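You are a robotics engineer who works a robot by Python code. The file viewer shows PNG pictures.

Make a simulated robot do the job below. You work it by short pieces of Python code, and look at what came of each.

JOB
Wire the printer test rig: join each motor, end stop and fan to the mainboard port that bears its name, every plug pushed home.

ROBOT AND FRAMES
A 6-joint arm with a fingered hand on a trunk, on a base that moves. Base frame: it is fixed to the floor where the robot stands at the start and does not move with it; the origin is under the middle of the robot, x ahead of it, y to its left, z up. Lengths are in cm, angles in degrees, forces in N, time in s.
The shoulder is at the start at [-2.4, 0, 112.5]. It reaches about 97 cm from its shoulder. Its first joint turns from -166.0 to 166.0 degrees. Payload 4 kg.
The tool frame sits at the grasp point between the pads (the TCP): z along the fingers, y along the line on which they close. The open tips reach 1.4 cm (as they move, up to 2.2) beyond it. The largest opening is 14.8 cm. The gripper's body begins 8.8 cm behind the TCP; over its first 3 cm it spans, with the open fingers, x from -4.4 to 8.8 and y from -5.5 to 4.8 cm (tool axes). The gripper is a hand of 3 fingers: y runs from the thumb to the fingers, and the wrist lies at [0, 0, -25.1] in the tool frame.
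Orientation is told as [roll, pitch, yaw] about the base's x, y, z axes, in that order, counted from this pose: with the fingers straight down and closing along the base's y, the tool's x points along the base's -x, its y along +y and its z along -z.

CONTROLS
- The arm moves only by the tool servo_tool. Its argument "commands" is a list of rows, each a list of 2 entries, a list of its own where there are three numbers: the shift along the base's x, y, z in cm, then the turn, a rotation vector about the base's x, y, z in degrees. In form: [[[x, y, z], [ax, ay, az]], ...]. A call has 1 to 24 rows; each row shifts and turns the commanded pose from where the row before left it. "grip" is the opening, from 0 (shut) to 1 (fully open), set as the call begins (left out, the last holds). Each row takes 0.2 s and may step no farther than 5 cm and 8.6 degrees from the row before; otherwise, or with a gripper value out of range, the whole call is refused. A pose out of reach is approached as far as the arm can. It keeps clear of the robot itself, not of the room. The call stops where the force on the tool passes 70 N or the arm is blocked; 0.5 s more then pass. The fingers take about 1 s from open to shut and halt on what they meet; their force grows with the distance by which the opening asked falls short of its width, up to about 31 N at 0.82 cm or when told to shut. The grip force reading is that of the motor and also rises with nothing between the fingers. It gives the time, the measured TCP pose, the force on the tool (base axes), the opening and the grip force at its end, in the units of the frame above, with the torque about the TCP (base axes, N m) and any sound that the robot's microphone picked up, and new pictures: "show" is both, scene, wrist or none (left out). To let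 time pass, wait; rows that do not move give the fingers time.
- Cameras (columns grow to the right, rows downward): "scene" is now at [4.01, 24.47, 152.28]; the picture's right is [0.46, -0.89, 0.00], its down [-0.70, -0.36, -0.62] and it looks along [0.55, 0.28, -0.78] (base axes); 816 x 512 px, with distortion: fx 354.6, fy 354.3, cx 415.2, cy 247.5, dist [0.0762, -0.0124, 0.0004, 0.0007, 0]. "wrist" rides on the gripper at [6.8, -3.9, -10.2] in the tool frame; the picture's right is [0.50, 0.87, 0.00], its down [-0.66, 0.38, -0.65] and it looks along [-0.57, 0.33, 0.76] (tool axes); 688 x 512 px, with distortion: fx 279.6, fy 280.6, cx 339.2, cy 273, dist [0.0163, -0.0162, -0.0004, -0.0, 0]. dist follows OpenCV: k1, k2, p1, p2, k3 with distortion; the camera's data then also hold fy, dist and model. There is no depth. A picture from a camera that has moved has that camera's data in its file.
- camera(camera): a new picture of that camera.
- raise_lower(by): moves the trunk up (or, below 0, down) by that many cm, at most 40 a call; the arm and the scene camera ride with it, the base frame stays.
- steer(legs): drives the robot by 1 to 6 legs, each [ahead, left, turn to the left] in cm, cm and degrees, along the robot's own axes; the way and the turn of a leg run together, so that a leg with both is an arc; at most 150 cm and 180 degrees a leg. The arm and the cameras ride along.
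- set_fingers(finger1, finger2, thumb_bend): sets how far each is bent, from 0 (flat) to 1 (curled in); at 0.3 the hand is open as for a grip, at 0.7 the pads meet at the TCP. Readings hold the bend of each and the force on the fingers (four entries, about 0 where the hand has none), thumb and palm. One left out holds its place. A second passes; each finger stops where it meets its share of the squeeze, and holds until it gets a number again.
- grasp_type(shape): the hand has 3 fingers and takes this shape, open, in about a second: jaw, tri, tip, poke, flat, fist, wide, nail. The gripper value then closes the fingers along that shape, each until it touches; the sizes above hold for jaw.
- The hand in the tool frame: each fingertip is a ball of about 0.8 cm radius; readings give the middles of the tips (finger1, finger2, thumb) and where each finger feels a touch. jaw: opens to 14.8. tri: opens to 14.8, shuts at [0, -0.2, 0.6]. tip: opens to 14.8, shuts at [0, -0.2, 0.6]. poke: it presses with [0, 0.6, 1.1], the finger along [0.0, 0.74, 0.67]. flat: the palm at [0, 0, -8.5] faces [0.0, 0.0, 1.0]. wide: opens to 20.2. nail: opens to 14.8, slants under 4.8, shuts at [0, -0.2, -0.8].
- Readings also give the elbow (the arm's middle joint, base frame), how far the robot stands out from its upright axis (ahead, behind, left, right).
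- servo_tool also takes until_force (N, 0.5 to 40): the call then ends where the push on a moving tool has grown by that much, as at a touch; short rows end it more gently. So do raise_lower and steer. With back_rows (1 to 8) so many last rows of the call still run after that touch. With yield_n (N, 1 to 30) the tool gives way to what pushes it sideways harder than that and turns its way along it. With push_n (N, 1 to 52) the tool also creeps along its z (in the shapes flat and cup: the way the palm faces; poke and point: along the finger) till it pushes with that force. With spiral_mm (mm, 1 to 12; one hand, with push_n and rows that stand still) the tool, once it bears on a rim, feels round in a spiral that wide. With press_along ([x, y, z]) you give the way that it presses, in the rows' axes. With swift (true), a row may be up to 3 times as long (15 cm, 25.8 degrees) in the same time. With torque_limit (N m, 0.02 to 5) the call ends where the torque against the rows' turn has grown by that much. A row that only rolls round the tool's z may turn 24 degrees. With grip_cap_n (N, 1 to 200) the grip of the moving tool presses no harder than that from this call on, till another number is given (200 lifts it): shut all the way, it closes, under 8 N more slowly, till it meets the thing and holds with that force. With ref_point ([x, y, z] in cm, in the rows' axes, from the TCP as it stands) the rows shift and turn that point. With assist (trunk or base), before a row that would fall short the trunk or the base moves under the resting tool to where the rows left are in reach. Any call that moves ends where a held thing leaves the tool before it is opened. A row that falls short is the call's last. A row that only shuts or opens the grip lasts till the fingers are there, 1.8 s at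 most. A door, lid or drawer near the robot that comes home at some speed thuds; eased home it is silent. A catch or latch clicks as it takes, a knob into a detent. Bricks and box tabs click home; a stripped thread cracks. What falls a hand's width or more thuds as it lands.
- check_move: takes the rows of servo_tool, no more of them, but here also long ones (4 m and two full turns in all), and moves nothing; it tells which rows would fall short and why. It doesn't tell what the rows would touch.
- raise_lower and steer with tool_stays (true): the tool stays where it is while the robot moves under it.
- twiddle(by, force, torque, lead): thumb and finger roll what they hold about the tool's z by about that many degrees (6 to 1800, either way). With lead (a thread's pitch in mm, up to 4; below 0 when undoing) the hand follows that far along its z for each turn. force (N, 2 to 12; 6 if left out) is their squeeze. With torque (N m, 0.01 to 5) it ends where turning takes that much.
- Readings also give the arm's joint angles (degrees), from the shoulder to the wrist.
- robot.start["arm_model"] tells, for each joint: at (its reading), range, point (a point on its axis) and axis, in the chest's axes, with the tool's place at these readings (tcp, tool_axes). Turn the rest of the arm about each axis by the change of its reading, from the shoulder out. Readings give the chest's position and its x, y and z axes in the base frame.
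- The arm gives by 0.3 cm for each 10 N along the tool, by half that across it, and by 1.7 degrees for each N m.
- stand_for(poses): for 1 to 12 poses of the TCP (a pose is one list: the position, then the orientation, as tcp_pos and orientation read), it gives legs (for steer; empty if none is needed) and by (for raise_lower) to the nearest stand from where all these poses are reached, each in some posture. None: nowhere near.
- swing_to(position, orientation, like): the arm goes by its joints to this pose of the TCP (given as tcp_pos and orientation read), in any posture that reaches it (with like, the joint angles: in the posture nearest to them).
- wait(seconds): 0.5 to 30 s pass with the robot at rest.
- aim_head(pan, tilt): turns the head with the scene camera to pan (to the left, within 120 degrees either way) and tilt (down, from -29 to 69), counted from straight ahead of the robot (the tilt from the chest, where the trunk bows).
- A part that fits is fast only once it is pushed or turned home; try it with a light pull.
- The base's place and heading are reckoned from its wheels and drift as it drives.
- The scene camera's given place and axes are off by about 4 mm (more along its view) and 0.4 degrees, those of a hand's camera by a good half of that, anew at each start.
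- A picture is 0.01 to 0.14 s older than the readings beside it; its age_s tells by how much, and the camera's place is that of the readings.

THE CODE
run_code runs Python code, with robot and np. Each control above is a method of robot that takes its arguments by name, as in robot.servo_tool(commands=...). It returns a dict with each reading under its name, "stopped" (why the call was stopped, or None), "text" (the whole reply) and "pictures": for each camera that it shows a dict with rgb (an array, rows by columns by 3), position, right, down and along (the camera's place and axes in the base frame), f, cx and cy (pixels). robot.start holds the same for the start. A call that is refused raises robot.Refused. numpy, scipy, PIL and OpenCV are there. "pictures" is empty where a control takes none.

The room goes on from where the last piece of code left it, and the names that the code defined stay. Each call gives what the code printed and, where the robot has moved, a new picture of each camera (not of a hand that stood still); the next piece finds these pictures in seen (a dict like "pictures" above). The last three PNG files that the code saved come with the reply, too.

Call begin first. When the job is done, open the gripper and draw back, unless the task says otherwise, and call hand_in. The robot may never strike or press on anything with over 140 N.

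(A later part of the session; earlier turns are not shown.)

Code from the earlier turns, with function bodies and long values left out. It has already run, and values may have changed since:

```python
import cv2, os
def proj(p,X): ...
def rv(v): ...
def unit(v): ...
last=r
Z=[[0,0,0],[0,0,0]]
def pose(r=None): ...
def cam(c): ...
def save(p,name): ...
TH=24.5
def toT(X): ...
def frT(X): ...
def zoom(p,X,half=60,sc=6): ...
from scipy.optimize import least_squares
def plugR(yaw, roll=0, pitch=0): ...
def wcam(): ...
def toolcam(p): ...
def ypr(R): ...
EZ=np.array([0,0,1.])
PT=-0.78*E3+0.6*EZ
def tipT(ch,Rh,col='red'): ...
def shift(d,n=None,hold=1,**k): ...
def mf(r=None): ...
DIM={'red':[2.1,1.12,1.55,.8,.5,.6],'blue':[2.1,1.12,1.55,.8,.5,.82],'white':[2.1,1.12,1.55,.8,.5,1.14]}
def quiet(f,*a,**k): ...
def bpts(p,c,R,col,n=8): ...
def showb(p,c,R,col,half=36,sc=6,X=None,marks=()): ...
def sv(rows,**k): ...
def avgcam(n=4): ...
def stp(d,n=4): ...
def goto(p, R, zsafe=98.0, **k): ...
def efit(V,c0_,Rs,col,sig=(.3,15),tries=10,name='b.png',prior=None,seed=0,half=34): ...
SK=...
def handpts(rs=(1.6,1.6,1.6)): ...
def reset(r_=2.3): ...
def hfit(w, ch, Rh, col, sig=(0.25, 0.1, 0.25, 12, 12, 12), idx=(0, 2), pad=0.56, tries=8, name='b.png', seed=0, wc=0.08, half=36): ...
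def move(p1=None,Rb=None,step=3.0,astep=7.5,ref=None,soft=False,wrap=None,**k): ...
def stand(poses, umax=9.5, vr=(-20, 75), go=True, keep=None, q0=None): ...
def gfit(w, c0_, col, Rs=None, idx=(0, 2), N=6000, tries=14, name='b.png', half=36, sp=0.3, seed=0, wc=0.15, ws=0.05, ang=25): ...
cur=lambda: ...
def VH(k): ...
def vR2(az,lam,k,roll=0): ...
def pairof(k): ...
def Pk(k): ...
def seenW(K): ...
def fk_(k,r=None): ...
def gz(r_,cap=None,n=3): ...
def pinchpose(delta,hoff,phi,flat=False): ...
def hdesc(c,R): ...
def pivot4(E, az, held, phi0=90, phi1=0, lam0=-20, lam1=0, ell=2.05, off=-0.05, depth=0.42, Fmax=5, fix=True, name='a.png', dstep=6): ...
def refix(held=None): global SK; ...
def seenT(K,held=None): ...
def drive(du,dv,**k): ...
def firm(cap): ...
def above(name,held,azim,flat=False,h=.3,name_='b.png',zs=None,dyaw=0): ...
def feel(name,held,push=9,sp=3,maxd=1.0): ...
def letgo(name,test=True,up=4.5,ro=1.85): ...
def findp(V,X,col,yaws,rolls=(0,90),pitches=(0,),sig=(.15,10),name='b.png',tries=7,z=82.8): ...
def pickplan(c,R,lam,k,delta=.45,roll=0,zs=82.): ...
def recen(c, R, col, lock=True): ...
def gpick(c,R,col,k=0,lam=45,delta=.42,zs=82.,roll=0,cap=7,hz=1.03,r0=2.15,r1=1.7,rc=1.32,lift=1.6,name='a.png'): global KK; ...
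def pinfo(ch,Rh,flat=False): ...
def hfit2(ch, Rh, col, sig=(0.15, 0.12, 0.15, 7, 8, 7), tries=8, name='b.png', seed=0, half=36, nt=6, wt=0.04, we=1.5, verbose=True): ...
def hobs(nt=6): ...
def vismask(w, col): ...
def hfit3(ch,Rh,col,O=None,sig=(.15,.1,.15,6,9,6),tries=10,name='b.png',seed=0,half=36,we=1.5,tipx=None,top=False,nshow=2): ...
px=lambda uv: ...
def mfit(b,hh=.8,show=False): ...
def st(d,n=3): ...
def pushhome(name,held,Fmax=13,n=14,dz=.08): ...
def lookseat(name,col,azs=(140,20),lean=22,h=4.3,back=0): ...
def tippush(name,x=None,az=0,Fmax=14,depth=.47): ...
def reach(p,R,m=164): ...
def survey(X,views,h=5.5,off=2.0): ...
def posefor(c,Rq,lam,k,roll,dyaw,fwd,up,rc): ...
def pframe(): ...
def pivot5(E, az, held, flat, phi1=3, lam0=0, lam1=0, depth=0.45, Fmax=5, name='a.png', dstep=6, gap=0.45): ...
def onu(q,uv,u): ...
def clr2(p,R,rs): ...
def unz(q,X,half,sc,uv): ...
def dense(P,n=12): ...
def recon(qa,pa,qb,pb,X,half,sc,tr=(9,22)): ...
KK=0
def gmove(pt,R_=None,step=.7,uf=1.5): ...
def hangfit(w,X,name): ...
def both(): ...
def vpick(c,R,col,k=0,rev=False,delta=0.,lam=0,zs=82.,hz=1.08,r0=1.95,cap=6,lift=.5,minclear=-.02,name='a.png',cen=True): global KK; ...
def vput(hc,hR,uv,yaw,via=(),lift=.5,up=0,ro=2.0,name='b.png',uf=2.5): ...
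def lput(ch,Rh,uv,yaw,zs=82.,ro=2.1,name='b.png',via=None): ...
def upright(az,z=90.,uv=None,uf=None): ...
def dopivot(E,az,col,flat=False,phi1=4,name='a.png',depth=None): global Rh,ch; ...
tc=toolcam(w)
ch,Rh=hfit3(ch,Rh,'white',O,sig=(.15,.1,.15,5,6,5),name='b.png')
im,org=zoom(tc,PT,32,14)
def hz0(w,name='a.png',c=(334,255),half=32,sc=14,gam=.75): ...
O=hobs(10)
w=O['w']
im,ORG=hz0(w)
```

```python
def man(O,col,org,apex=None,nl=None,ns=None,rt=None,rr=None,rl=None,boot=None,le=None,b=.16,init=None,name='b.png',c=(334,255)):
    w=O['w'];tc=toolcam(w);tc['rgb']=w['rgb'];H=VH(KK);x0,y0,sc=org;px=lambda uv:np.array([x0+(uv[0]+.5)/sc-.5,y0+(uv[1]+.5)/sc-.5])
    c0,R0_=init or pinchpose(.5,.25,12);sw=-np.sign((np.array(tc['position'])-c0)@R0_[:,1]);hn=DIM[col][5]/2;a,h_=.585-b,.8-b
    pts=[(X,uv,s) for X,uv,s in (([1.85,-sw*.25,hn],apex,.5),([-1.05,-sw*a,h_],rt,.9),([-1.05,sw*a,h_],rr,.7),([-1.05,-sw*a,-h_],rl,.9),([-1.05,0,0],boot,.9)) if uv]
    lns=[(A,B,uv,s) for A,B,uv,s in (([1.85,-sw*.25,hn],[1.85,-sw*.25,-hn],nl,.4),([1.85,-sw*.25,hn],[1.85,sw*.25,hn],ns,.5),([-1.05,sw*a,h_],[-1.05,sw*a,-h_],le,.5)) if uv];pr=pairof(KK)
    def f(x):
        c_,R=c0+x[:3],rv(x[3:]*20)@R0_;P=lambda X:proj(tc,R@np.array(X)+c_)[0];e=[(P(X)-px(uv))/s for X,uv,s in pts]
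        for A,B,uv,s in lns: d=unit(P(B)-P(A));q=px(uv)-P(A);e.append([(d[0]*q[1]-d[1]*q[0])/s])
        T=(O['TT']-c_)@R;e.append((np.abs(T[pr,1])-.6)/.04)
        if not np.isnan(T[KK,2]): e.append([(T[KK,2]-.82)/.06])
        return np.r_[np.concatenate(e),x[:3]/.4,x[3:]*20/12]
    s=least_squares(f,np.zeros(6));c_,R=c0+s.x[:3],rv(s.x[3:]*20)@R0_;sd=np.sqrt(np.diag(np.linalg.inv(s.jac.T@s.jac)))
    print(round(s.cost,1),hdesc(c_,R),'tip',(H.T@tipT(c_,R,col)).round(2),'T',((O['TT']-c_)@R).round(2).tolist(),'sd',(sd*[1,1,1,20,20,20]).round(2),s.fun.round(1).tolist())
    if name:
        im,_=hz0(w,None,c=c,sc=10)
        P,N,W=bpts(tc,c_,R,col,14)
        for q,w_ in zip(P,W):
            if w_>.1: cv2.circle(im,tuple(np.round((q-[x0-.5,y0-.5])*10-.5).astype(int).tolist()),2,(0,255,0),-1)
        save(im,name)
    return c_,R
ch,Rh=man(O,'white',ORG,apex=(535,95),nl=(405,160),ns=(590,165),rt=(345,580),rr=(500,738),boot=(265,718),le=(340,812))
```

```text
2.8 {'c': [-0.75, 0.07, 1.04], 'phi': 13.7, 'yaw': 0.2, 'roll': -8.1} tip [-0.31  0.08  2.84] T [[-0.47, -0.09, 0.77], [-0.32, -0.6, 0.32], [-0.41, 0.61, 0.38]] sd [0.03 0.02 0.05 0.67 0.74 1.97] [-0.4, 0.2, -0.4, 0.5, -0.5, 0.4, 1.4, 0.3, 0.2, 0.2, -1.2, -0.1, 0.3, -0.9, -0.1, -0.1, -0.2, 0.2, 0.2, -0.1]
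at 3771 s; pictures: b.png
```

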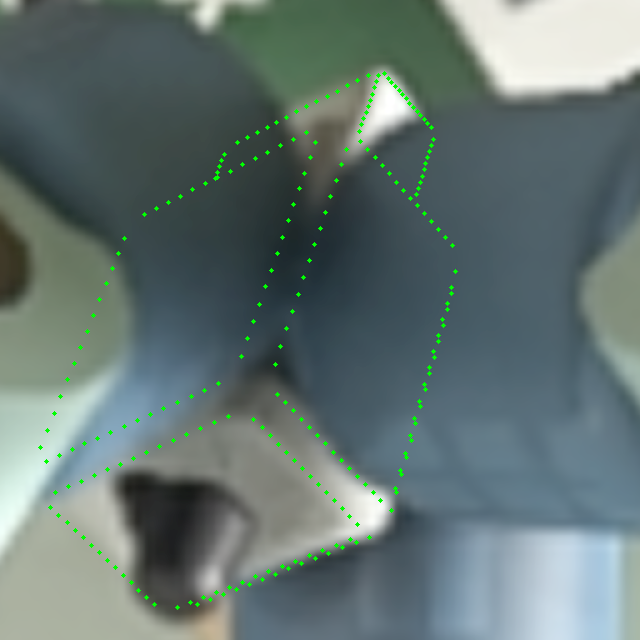

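```python
held=(ch,Rh,'white');w=above('pXM',held,0);e=feel('pXM',held)
```

```text
tip-hole [-0.    0.03  0.41] tilt [0.1 0.2] twist 0.1 F [-0.3  0.4 -0. ]
touch [ 0.07 -0.14  0.02] [-0.2  1.1  1.8]
['heard: snap', 'stopped in row 4: it sank and bears again, or is held from two sides; the commanded pose is now the measured one'] stopped in row 4: it sank and bears again, or is held from two sides; the commanded pose is now the measured one
after [ 0.09 -0.03 -0.64] [-0.6  0.6  2.4]
tips [[0.34, -0.06, 0.21], [-0.29, 1.17, 0.42], [-0.59, -1.1, 0.59]] touch [[-0.12, -0.0, 0.31], [-0.31, 0.57, 0.44], [-0.54, -0.5, 0.53]] ff [9.8, 12.7, 14.4] gf 13.7 F [-0.6  0.6  2.4]
at 3790 s; pictures: scene, wrist, b.png, a.png
```

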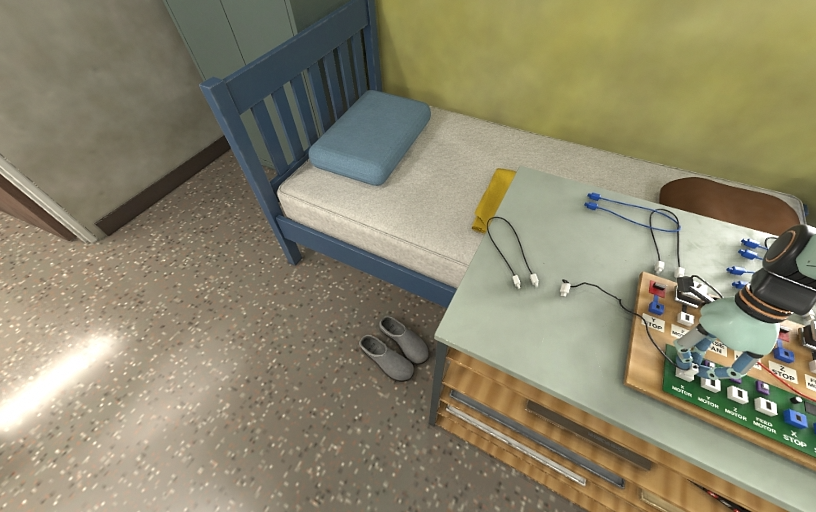

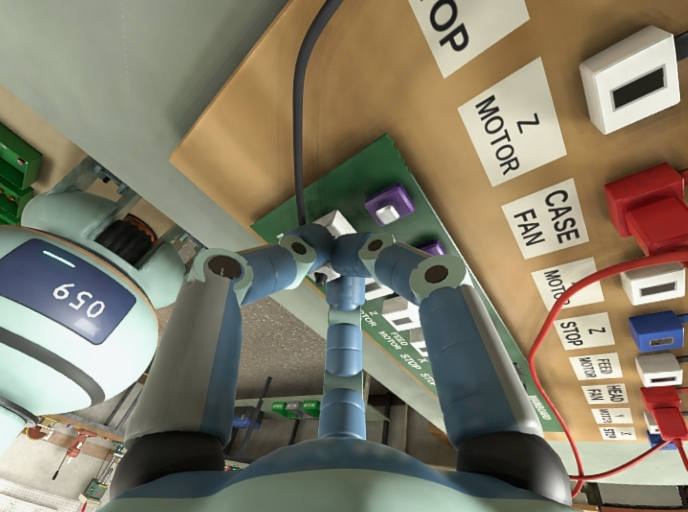

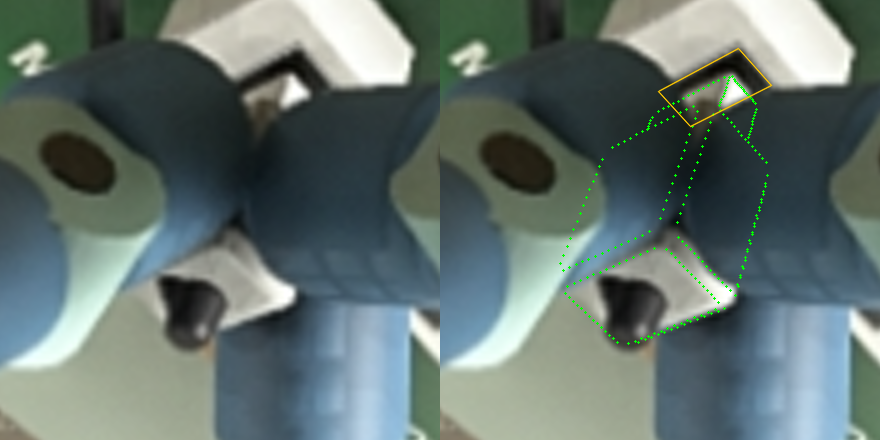

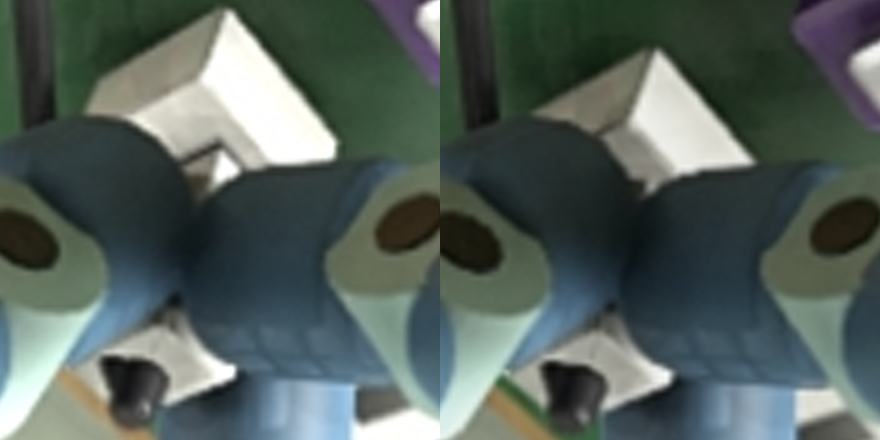

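```python
print(letgo('pXM'));reset(2.8);V,x=lookseat('pXM','white',azs=(60,160))
XA=frT([62.5,58.5,82.8]);shift([0,0,2]);VA=survey(XA,[(240,15),(140,15)],h=6)
cA,RA=findp(VA,XA,'white',(190,),rolls=(0,-40,40,90),name='a.png')
```

```text
push [-1.4  2.   5.3] []
pull [-1.7  0.2 -2.2] []
tips [[1.79, 0.0, 0.67], [-1.0, 1.53, 0.54], [-0.87, -1.57, 0.64]] touch [] ff [0.0, 0.1, 0.0] gf 0.0 F [-0.8 -0.1 -1. ]
up None [0.0, 0.0, 0.0, 0.0, 0.0, 0.0]
True
seat pXM [(-73, [0.65, -0.23, -0.14, -0.0, 0.05]), (-72, [0.66, -0.15, -0.14, -0.01, 0.04]), (-62, [0.48, -0.26, 0.02, 0.04, 0.01])]
efit [(-134, [62.54, 58.34, 83.18], [-177.0, 21.0, -25.0]), (-126, [62.5, 58.39, 83.24], [-177.0, 20.0, -32.0]), (-92, [62.66, 58.26, 82.97], [-175.0, 23.0, 92.0])]
at 3815 s; pictures: scene, wrist, b.png, a.png
```

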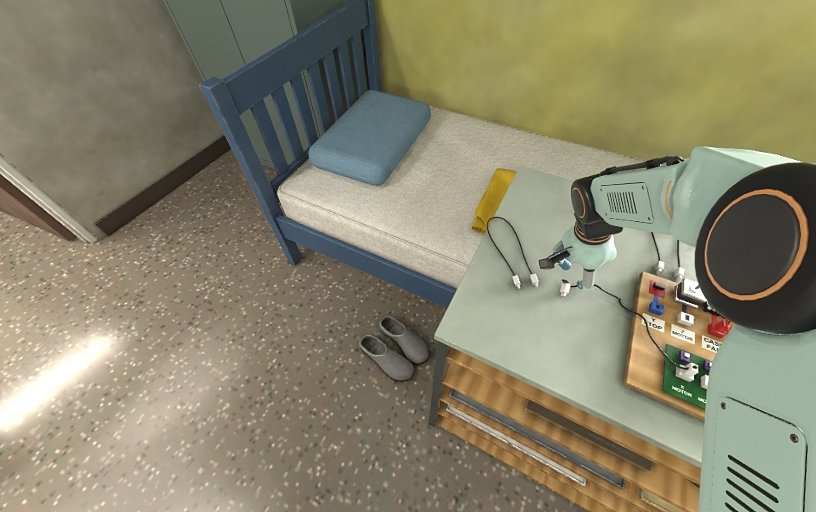

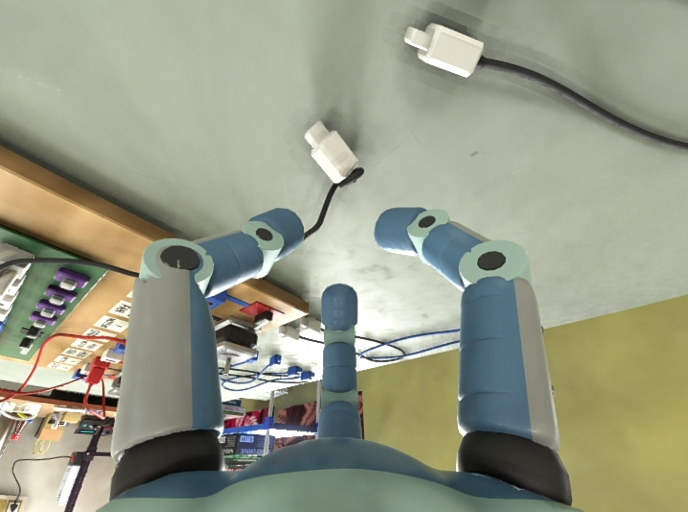

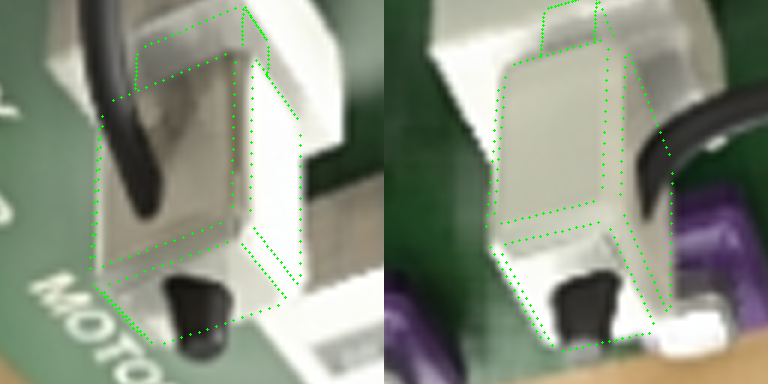

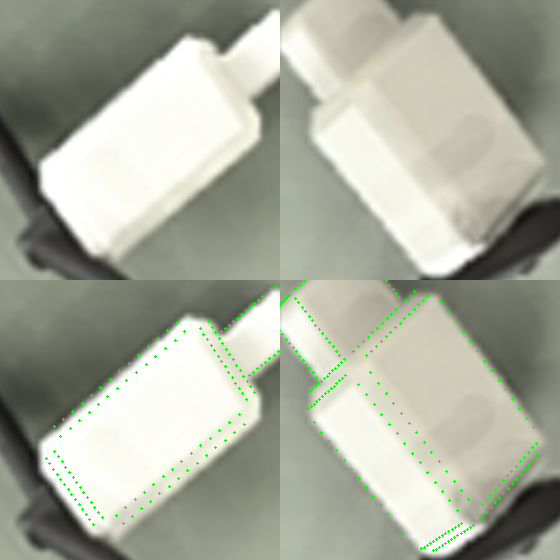

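```python
p_,R_=pickplan(cA,RA,25,0,roll=-8);stand([(p_+[0,0,4],R_),(p_,R_)],go=False);drive(3.5,0)
VA=survey(cA,[(240,15),(150,15)],h=6);cA,RA=efit(VA,cA,[RA],'white',sig=(.2,6),tries=4,name=None)
gpick(cA,RA,'white',k=0,lam=25,zs=82.38,roll=-8)
ch,Rh=pinchpose(.45,.25,42);ch,Rh=hfit(avgcam(),ch,Rh,'white',sig=(.15,.15,.15,8,8,8),idx=pairof(KK),pad=.6);print(pinfo(ch,Rh))
```

```text
stand 28 9.5 43.0 from 5.8 44.3
base [ 8.96 44.7 ] 24.3 None
efit [(-136, [62.55, 58.34, 83.26], [-177.0, 21.0, -27.0]), (-136, [62.53, 58.34, 83.24], [-177.0, 19.0, -27.0])]
clear [(0.43, 'table', 'th0'), (8.92, 'board', 'th7'), (10.57, 'dYSstop', 'th7')]
recen [ 0.49 -0.08] -4.0 -9.2
height 1.06 tips [[1.5, 0.04, 0.46], [-0.65, 1.58, 0.62], [-0.8, -1.43, 0.63]] touch [None, [-0.64, 0.83, 0.67], [-0.91, -0.81, 0.67]] ff [0.0, 1.2, 1.2] gf 0.8 F [-0.2  0.   1. ]
tips [[0.93, 0.09, 0.24], [-0.48, 1.56, 0.55], [-0.73, -1.21, 0.66]] touch [[0.54, -0.24, 1.07], [-0.46, 0.85, 0.59], [-0.75, -0.54, 0.63]] ff [1.3, 5.5, 5.6] gf 5.3 F [ 0.2 -0.   1. ]
tips [[0.8, -0.02, 0.35], [-0.39, 1.52, 0.56], [-0.73, -1.21, 0.66]] touch [[0.32, 0.24, 0.91], [-0.51, 1.0, 0.63], [-0.71, -0.57, 0.6]] ff [1.9, 6.7, 7.1] gf 6.7 F [-0.1 -0.2 -0.1]
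3.0 {'c': [-0.28, 0.23, 1.34], 'phi': 35.0, 'yaw': 7.4, 'roll': -7.8}
3.2 {'c': [-0.25, 0.23, 1.27], 'phi': 34.1, 'yaw': 6.5, 'roll': -8.4}
5.3 {'c': [-0.35, 0.23, 1.33], 'phi': 44.1, 'yaw': 4.4, 'roll': -15.6}
pinch in plug [[-0.53, -1.41, 0.17], [-0.99, 1.3, 0.2]]
(np.float64(0.7605355129634728), np.float64(0.18593322354562644), np.float64(33.82019585007237))
at 3841 s; pictures: scene, wrist, a.png, b.png
```

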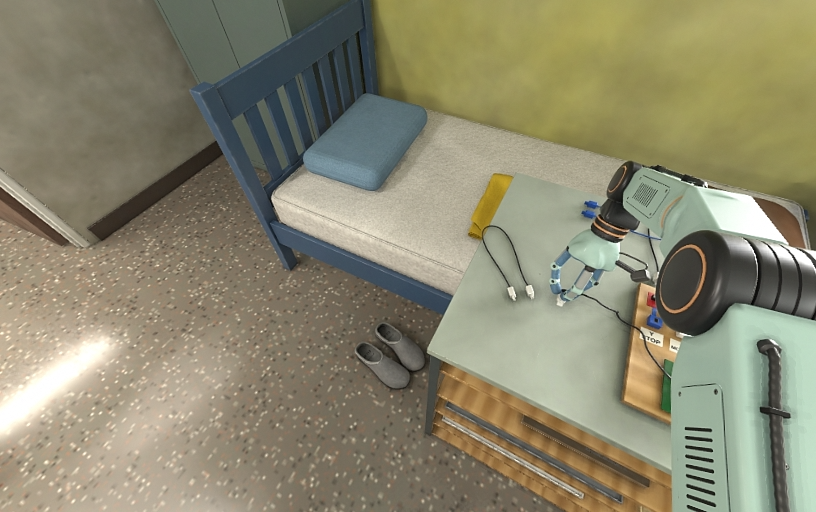

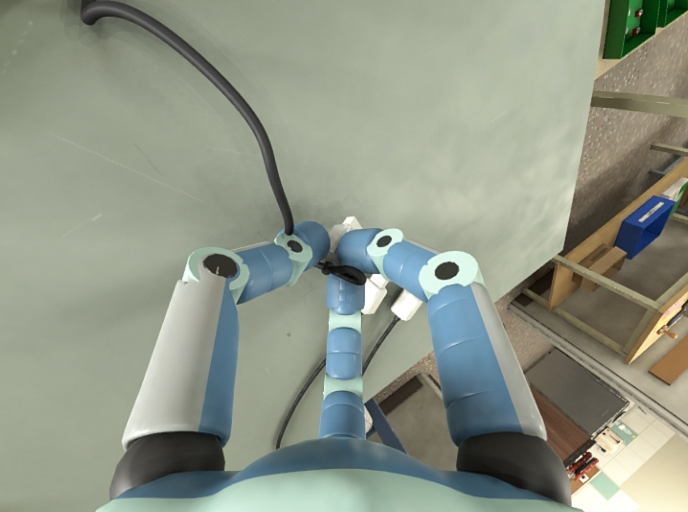

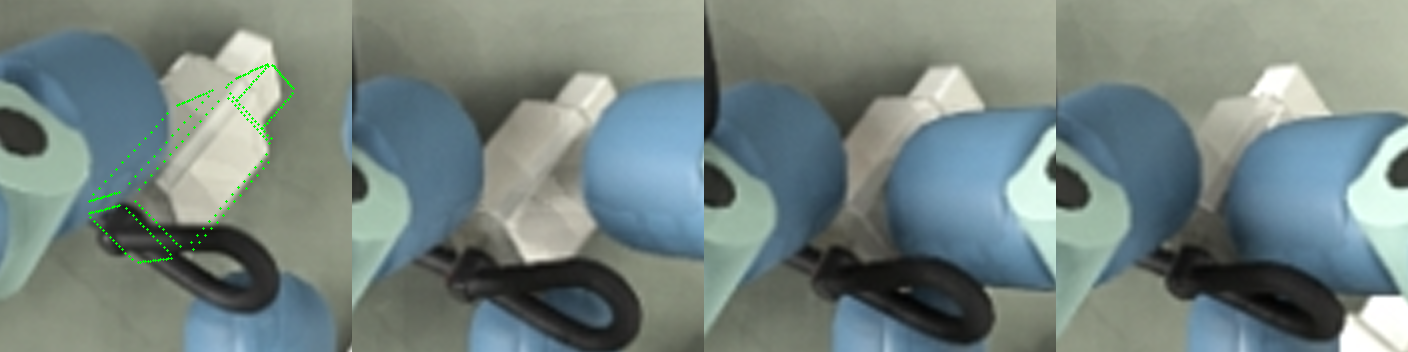

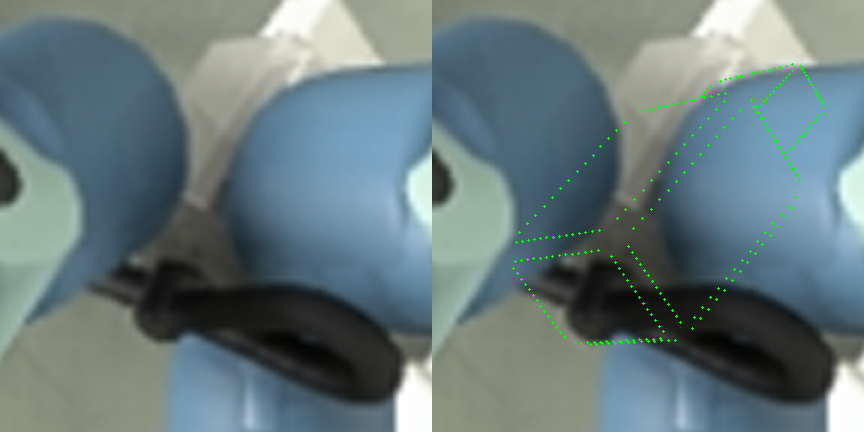

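```python
w=avgcam(5);best=[]
c0,R0_=pinchpose(.6,.1,30)
for ro in (90,60,-60):
    print('roll',ro);c_,R_=hfit(w,c0,R0_@rv([ro,0,0]),'white',sig=(.3,.15,.3,12,12,10),idx=pairof(0),pad=.6,name=None,tries=6);best.append((c_,R_))
tc=toolcam(w);tc['rgb']=w['rgb']
save(np.hstack([zoom(tc,PT,45,5)[0]]+[showb(tc,c_,R_,'white',45,5,X=PT) for c_,R_ in best]),'a.png')
```

```text
roll 90
-1.7 {'c': [-0.41, 0.34, 1.57], 'phi': 37.2, 'yaw': 17.7, 'roll': 71.4}
-0.8 {'c': [-0.27, 0.3, 1.1], 'phi': 27.6, 'yaw': 12.2, 'roll': 75.7}
-0.4 {'c': [-0.35, 0.33, 1.19], 'phi': 28.0, 'yaw': 13.2, 'roll': 76.2}
pinch in plug [[-0.4, 0.49, 1.42], [-1.35, 0.41, -1.16]]
roll 60
4.9 {'c': [-0.4, 0.47, 1.45], 'phi': 42.9, 'yaw': 14.1, 'roll': 58.0}
5.6 {'c': [-0.16, 0.04, 1.01], 'phi': 9.1, 'yaw': -0.9, 'roll': 55.0}
6.7 {'c': [-0.41, 0.18, 1.54], 'phi': 36.9, 'yaw': -0.1, 'roll': 45.6}
pinch in plug [[-0.37, -0.04, 1.33], [-1.19, 0.95, -1.1]]
roll -60
-9.2 {'c': [-0.05, 0.03, 1.3], 'phi': 39.2, 'yaw': -6.2, 'roll': -78.1}
-1.0 {'c': [0.06, -0.01, 0.96], 'phi': 38.5, 'yaw': -13.0, 'roll': -69.5}
1.0 {'c': [-0.38, 0.14, 1.48], 'phi': 40.9, 'yaw': -3.0, 'roll': -71.3}
pinch in plug [[-0.95, -0.44, -1.34], [-0.79, 0.36, 1.29]]
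at 3841 s; pictures: a.png
```

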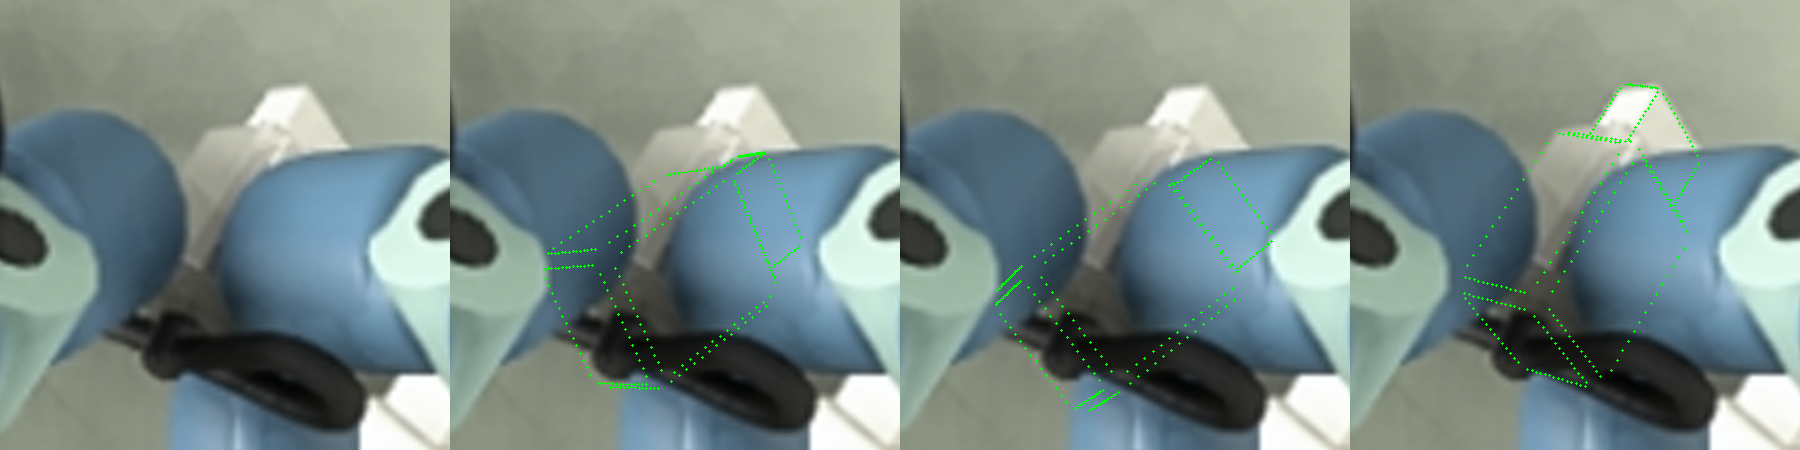

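```python
shift([0,0,-1.2],n=5,hold=2)
for i in range(7):
    F=stp([0,0,-.08],2)
    if F[2]>.9: break
print(i,F);g=[wcam()];gz(2.1,200,4);g.append(wcam());shift([0,0,1.5],n=4,hold=2);g.append(wcam());shift([0,0,2.5],n=4,hold=2);g.append(wcam())
save(np.hstack([zoom(q,cA,60,3)[0] for q in g]),'a.png');gz(2.8,200)
VA=survey(cA,[(240,15),(120,15),(20,15)],h=5);cA,RA=findp(VA,cA,'white',(183,),rolls=(0,-40,40,90),pitches=(15,),name='b.png')
save(np.hstack([zoom(q,cA,90,3)[0] for q in VA]),'c.png')
```

```text
1 [0.09 0.31 1.29]
efit [(-159, [62.52, 58.04, 83.05], [-168.0, 25.0, 95.0]), (-158, [62.51, 58.04, 83.06], [-168.0, 26.0, 95.0]), (-156, [62.51, 58.05, 83.06], [-169.0, 26.0, 96.0])]
at 3858 s; pictures: scene, wrist, a.png, b.png, c.png
```

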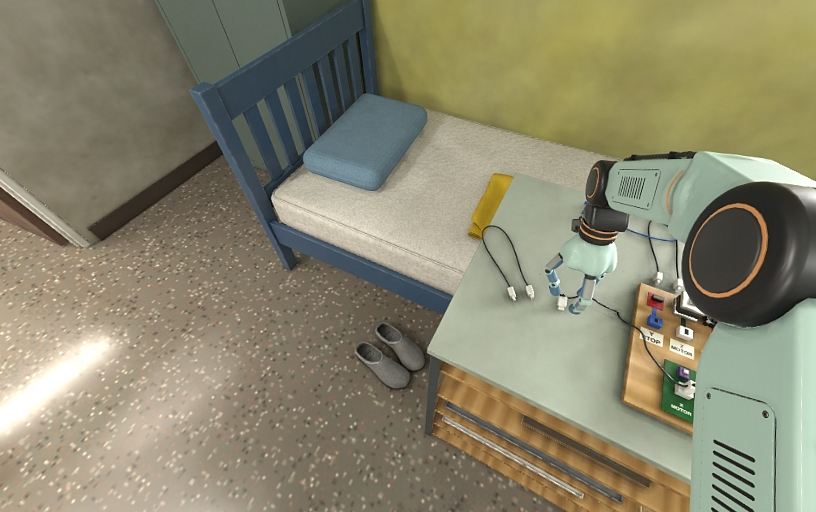

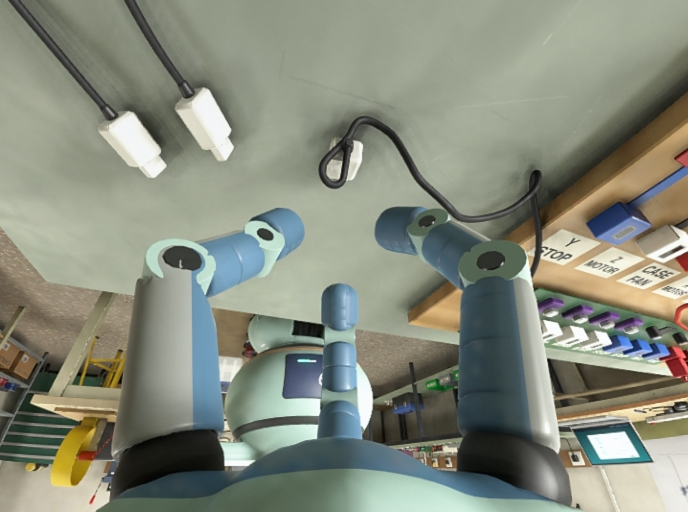

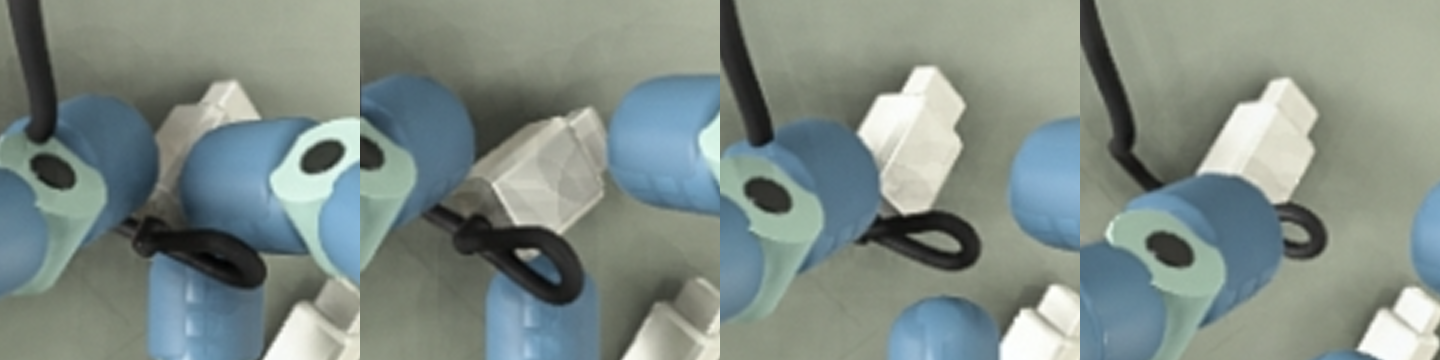

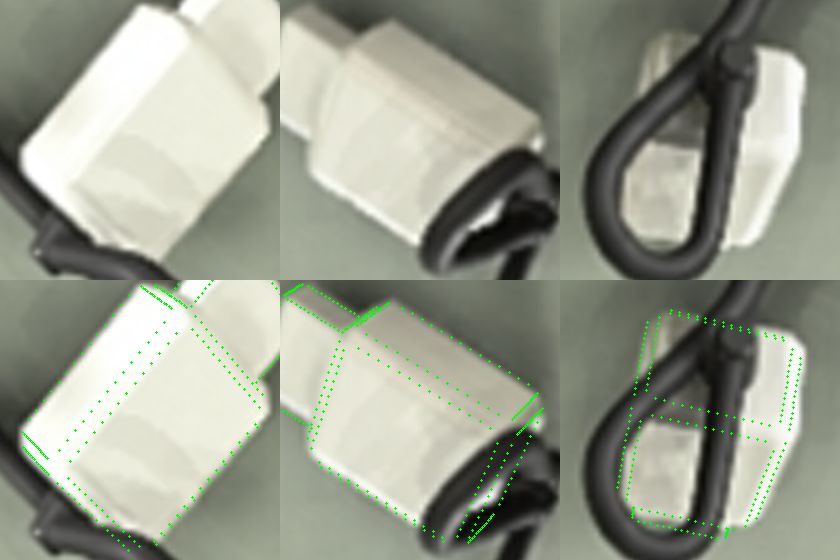

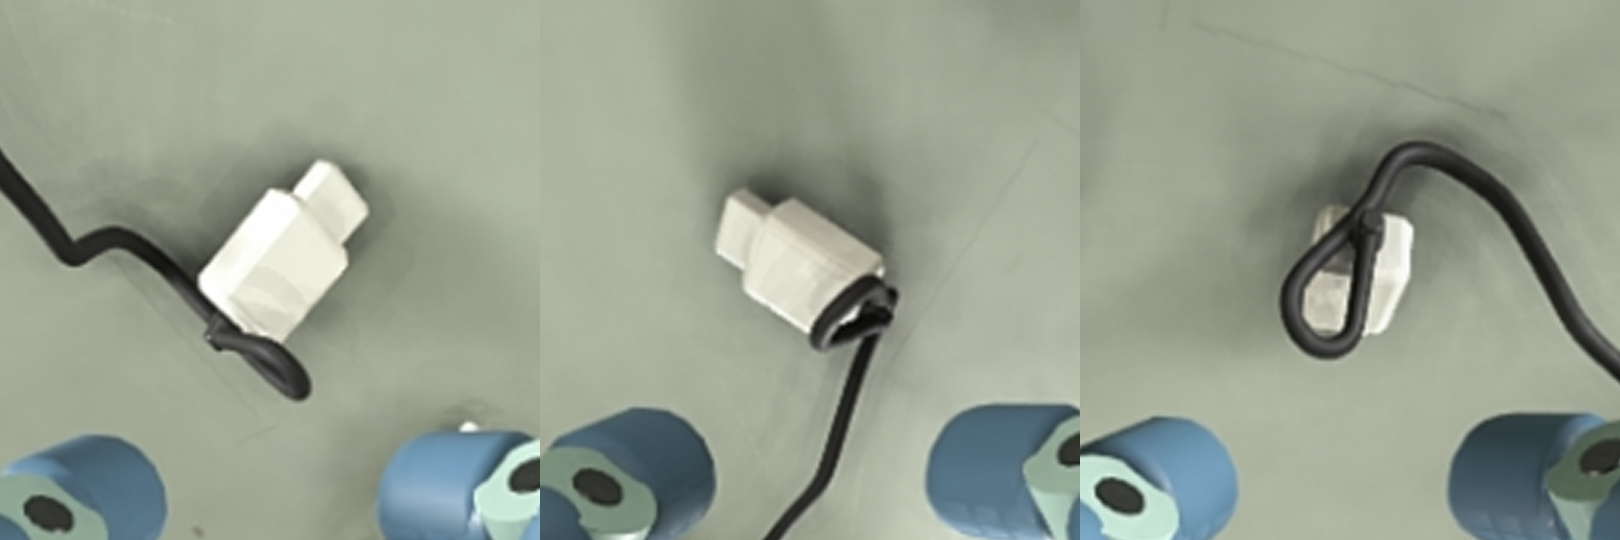

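```python
pa=[(0,160),(40,210),(72,255),(115,238),(160,262),(205,310)]
pb=[(1385,190),(1400,158),(1430,152),(1470,175),(1505,205),(1545,270),(1580,330),(1618,365)]
CP=recon(VA[0],pa,VA[2],[(x-1080,y) for x,y in pb],cA,90,3)
n=RA[:,0];print('n',toT(n).round(2),'w',toT(RA[:,1]).round(2),'h',toT(RA[:,2]).round(2))
def cordclear(p,R,r_,CP):
    S=handpts((r_,)*3);Q=S[:,:3]@R.T+p;D=np.vstack([np.linspace(a,b,6) for a,b in zip(CP,CP[1:])]);d=np.linalg.norm(Q[:,None]-D[None],axis=2)-S[:,3:4]-.17;return round(d.min(),2),int(d.min(1).argmin())
for lam in (0,10,20,28):
    Rg=vR2(ypr(RA)[0]+180,lam,0);Kp=-VH(0)[:,0]*1.1+EZ*.57;P=cA-n*.6;P[2]=83.1;print(lam,cordclear(P-Rg@Kp,Rg,2.2,CP))
```

```text
(0, 160) [64.1  53.58 85.32] 8.8
(40, 210) [64.09 54.34 85.37] 0.3
(72, 255) [64.46 55.31 84.79] 0.3
(115, 238) [64.58 56.19 82.96] 0.4
(160, 262) [64.54 57.33 82.13] 0.4
(205, 310) [64.01 58.14 82.97] 2.1
n [-0.88 -0.18 -0.43] w [ 0.44 -0.01 -0.9 ] h [ 0.16 -0.98  0.09]
0 (np.float64(-0.75), 27)
10 (np.float64(-0.82), 26)
20 (np.float64(-0.82), 26)
28 (np.float64(-0.81), 26)
at 3858 s; pictures: none, as the robot has not moved
```

```python
for lam in (0,10,20):
  for dy in (0,-10,-20):
    o=[]
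    for de in (.55,.3,.0):
        Rg=vR2(ypr(RA)[0]+180+dy,lam,0);Kp=-VH(0)[:,0]*1.05+EZ*.57;P=cA-n*de;P[2]=83.1;o.append(cordclear(P-Rg@Kp,Rg,2.1,CP[1:]))
    print(lam,dy,o)
```

```text
0 0 [(np.float64(-0.79), 27), (np.float64(-0.71), 27), (np.float64(-0.69), 29)]
0 -10 [(np.float64(-0.77), 29), (np.float64(-0.75), 29), (np.float64(-0.59), 29)]
0 -20 [(np.float64(-0.47), 29), (np.float64(-0.27), 29), (np.float64(-0.01), 29)]
10 0 [(np.float64(-0.8), 26), (np.float64(-0.71), 27), (np.float64(-0.6), 29)]
10 -10 [(np.float64(-0.69), 29), (np.float64(-0.88), 29), (np.float64(-0.97), 29)]
10 -20 [(np.float64(-0.94), 29), (np.float64(-0.72), 29), (np.float64(-0.46), 29)]
20 0 [(np.float64(-0.82), 26), (np.float64(-0.66), 26), (np.float64(-0.64), 27)]
20 -10 [(np.float64(-0.46), 27), (np.float64(-0.61), 29), (np.float64(-0.8), 29)]
20 -20 [(np.float64(-0.83), 29), (np.float64(-0.87), 29), (np.float64(-0.73), 29)]
at 3858 s; pictures: none, as the robot has not moved
```

```python
KK=0;Rg=vR2(ypr(RA)[0]+180,18,0);gz(2.8,200);gz(2.25);K=Pk(0);nh=plugR(TH+ypr(RA)[0])[:,0];P=cA-nh*.7;P[2]=83.15
goto(P+nh*2.2+[0,0,4.5]-Rg@K,Rg);move(P+nh*2.2+[0,0,1.5]-Rg@K,Rg,step=.8);g=[wcam()]
shift(P+nh*1.5+[0,0,.9]-seenW(K),n=3,hold=2);g.append(wcam());shift(P+nh*.6+[0,0,.5]-seenW(K),n=3,hold=2);g.append(wcam());shift(P+[0,0,.15]-seenW(K),n=3,hold=3);w=avgcam(3);g.append(w);print(mf(),last['finger forces'])
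save(np.hstack([showb(q,cA,RA,'white',55,4) for q in g]),'a.png')
c1,R1=efit([w],cA,[RA],'white',sig=(.3,14),tries=8,name='b.png',half=40)
```

```text
[-0.04  0.4   0.27] [0.1, 0.0, 0.1, 0.0, 0.0, 0.1]
efit [(-45, [63.29, 57.99, 83.17], [-164.0, 10.0, -98.0]), (-20, [62.46, 57.82, 83.33], [-169.0, 25.0, -120.0]), (-19, [62.97, 58.04, 83.18], [-176.0, 36.0, -113.0])]
at 3871 s; pictures: scene, wrist, a.png, b.png
```

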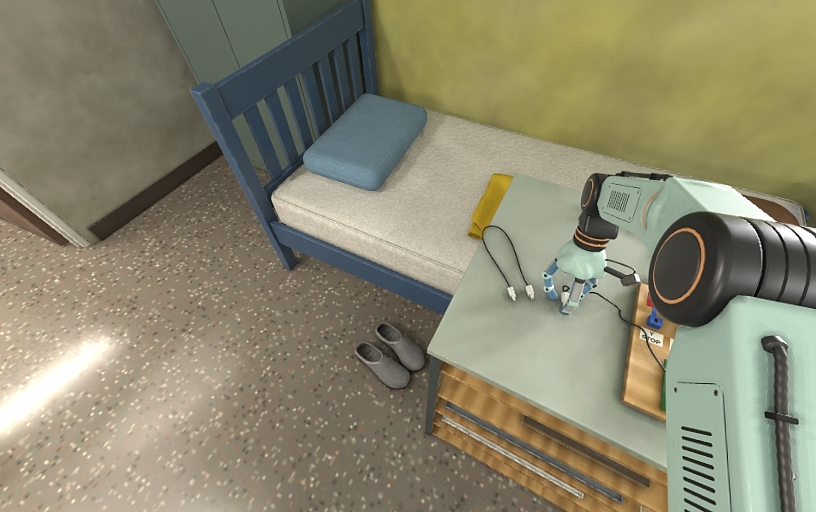

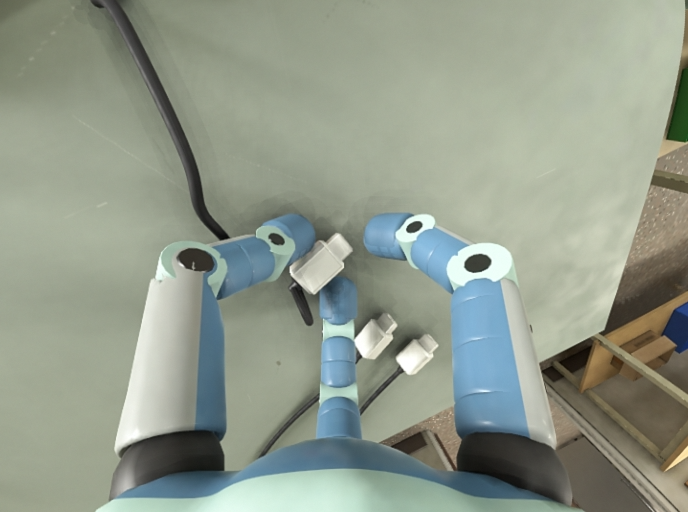

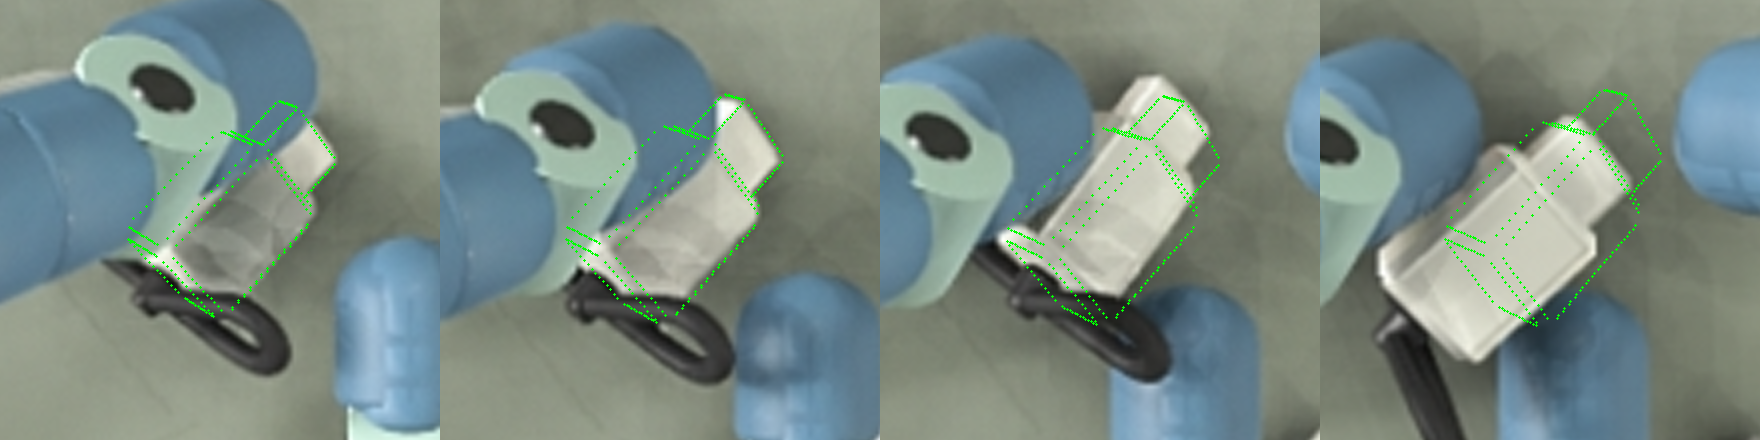

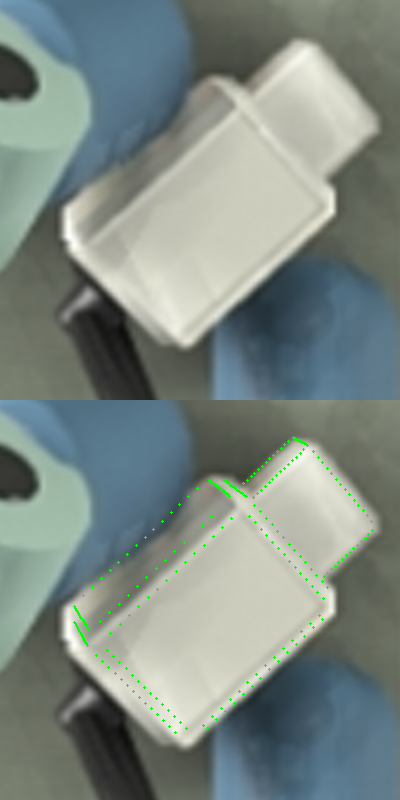

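```python
def track(c,R,col,sig=(.25,12)):
    w=avgcam(3);c,R=quiet(efit,[w],c,[R],col,sig=sig,tries=6,name=None,half=40);return c,R,w
def relp(c,R,flat):
    Ru=R if not flat else None
    n=R[:,0];ax=R[:,1] if flat else R[:,2];ax=ax*np.sign(ax[2]);sd=np.cross(ax,n);q=seenW(Pk(KK))-c;return np.array([q@n,q@sd,q@ax]),np.array([n,sd,ax]).T
g=[];c_,R_=c1,R1
move(pose()[0]+pose()[1]@K-vR2(ypr(R1)[0]+180,30,0)@K,vR2(ypr(R1)[0]+180,30,0),ref=K,astep=3);sv([Z]*2)
for i in range(3):
    c_,R_,w=track(c_,R_,'white');q,Fq=relp(c_,R_,True);print(toT(c_).round(2),ypr(R_).round(),'pinch rel',q.round(2),'z',toT(seenW(K)).round(2));g.append(showb(w,c_,R_,'white',50,4))
    if i==2: break
    d=Fq@(np.array([-.65,0,-.2])-q);z=seenW(K)[2];d[2]=max(d[2],83.1-z);shift(d,n=3,hold=3);c_=c_+d*.3
save(np.hstack(g),'a.png')
```

```text
[63.54 57.96 83.51] [-165.   -3.   76.] pinch rel [ 0.24 -0.23 -0.38] z [63.22 58.22 83.22]
[64.1  57.75 83.6 ] [-160.   -3.   76.] pinch rel [-0.23 -0.24 -0.4 ] z [64.2  58.16 83.27]
[64.42 57.52 83.82] [-160.   -2.   73.] pinch rel [-0.22 -0.26 -0.63] z [64.48 58.02 83.3 ]
at 3876 s; pictures: scene, wrist, a.png
```

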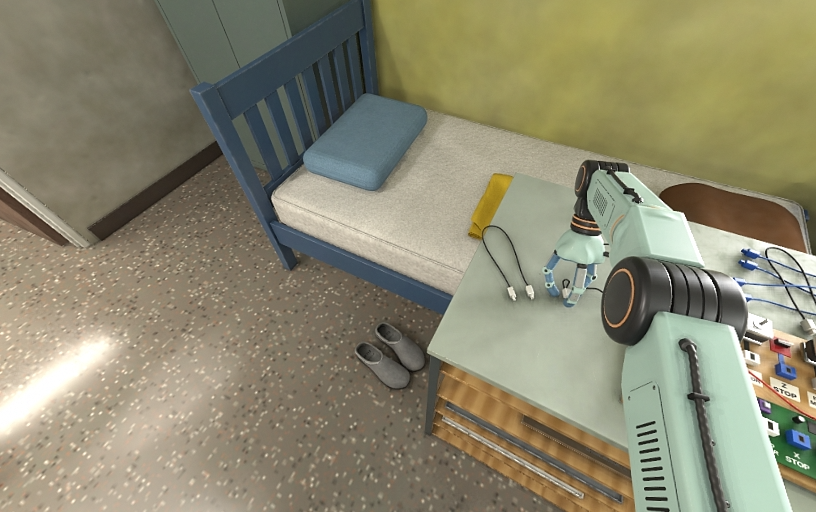

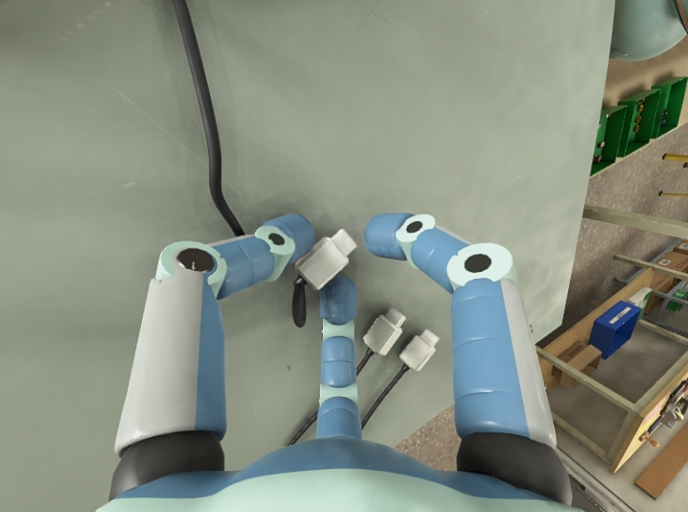

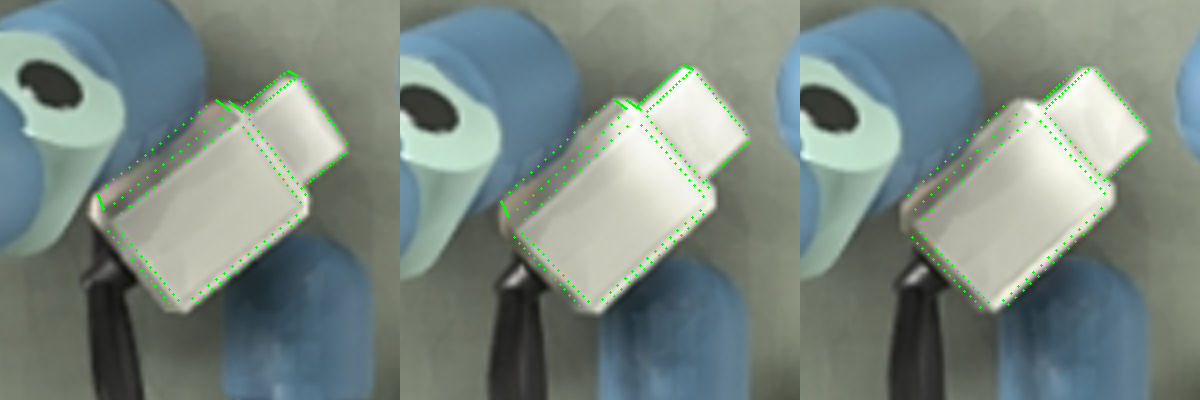

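```python
g=[];print(toT(pose()[1][:,2]).round(2),last['joint angles'])
shift([0,0,.3]-nh*.1,n=2,hold=3);c_,R_,w=track(c_,R_,'white');q,Fq=relp(c_,R_,True);print(toT(c_).round(2),ypr(R_).round(),'pinch rel',q.round(2));g.append(showb(w,c_,R_,'white',50,4))
gz(1.92,6,4);c_,R_,w=track(c_,R_,'white');q,Fq=relp(c_,R_,True);print(toT(c_).round(2),ypr(R_).round(),'pinch rel',q.round(2));g.append(showb(w,c_,R_,'white',50,4));fk_(0)
g.append(zoom(cam('scene'),c_,25,8)[0]);save(np.hstack(g),'a.png')
```

```text
[-0.47 -0.13 -0.87] [-13.7, 71.1, 0.0, 34.5, -2.9, 96.3, -121.6]
[64.48 57.57 83.75] [-160.    2.   77.] pinch rel [-0.32 -0.28 -0.33]
[64.16 57.84 83.82] [-164.    6.   84.] pinch rel [-0.32 -0.01 -0.12]
tips [[1.5, 0.02, 0.61], [-0.85, 1.52, 0.51], [-0.85, -1.51, 0.47]] touch [None, [-0.89, 0.94, 0.59], [-0.9, -0.74, 0.48]] ff [0.1, 0.9, 0.9] gf 0.3 F [-0.2 -0.1 -0.1]
at 3879 s; pictures: scene, wrist, a.png
```

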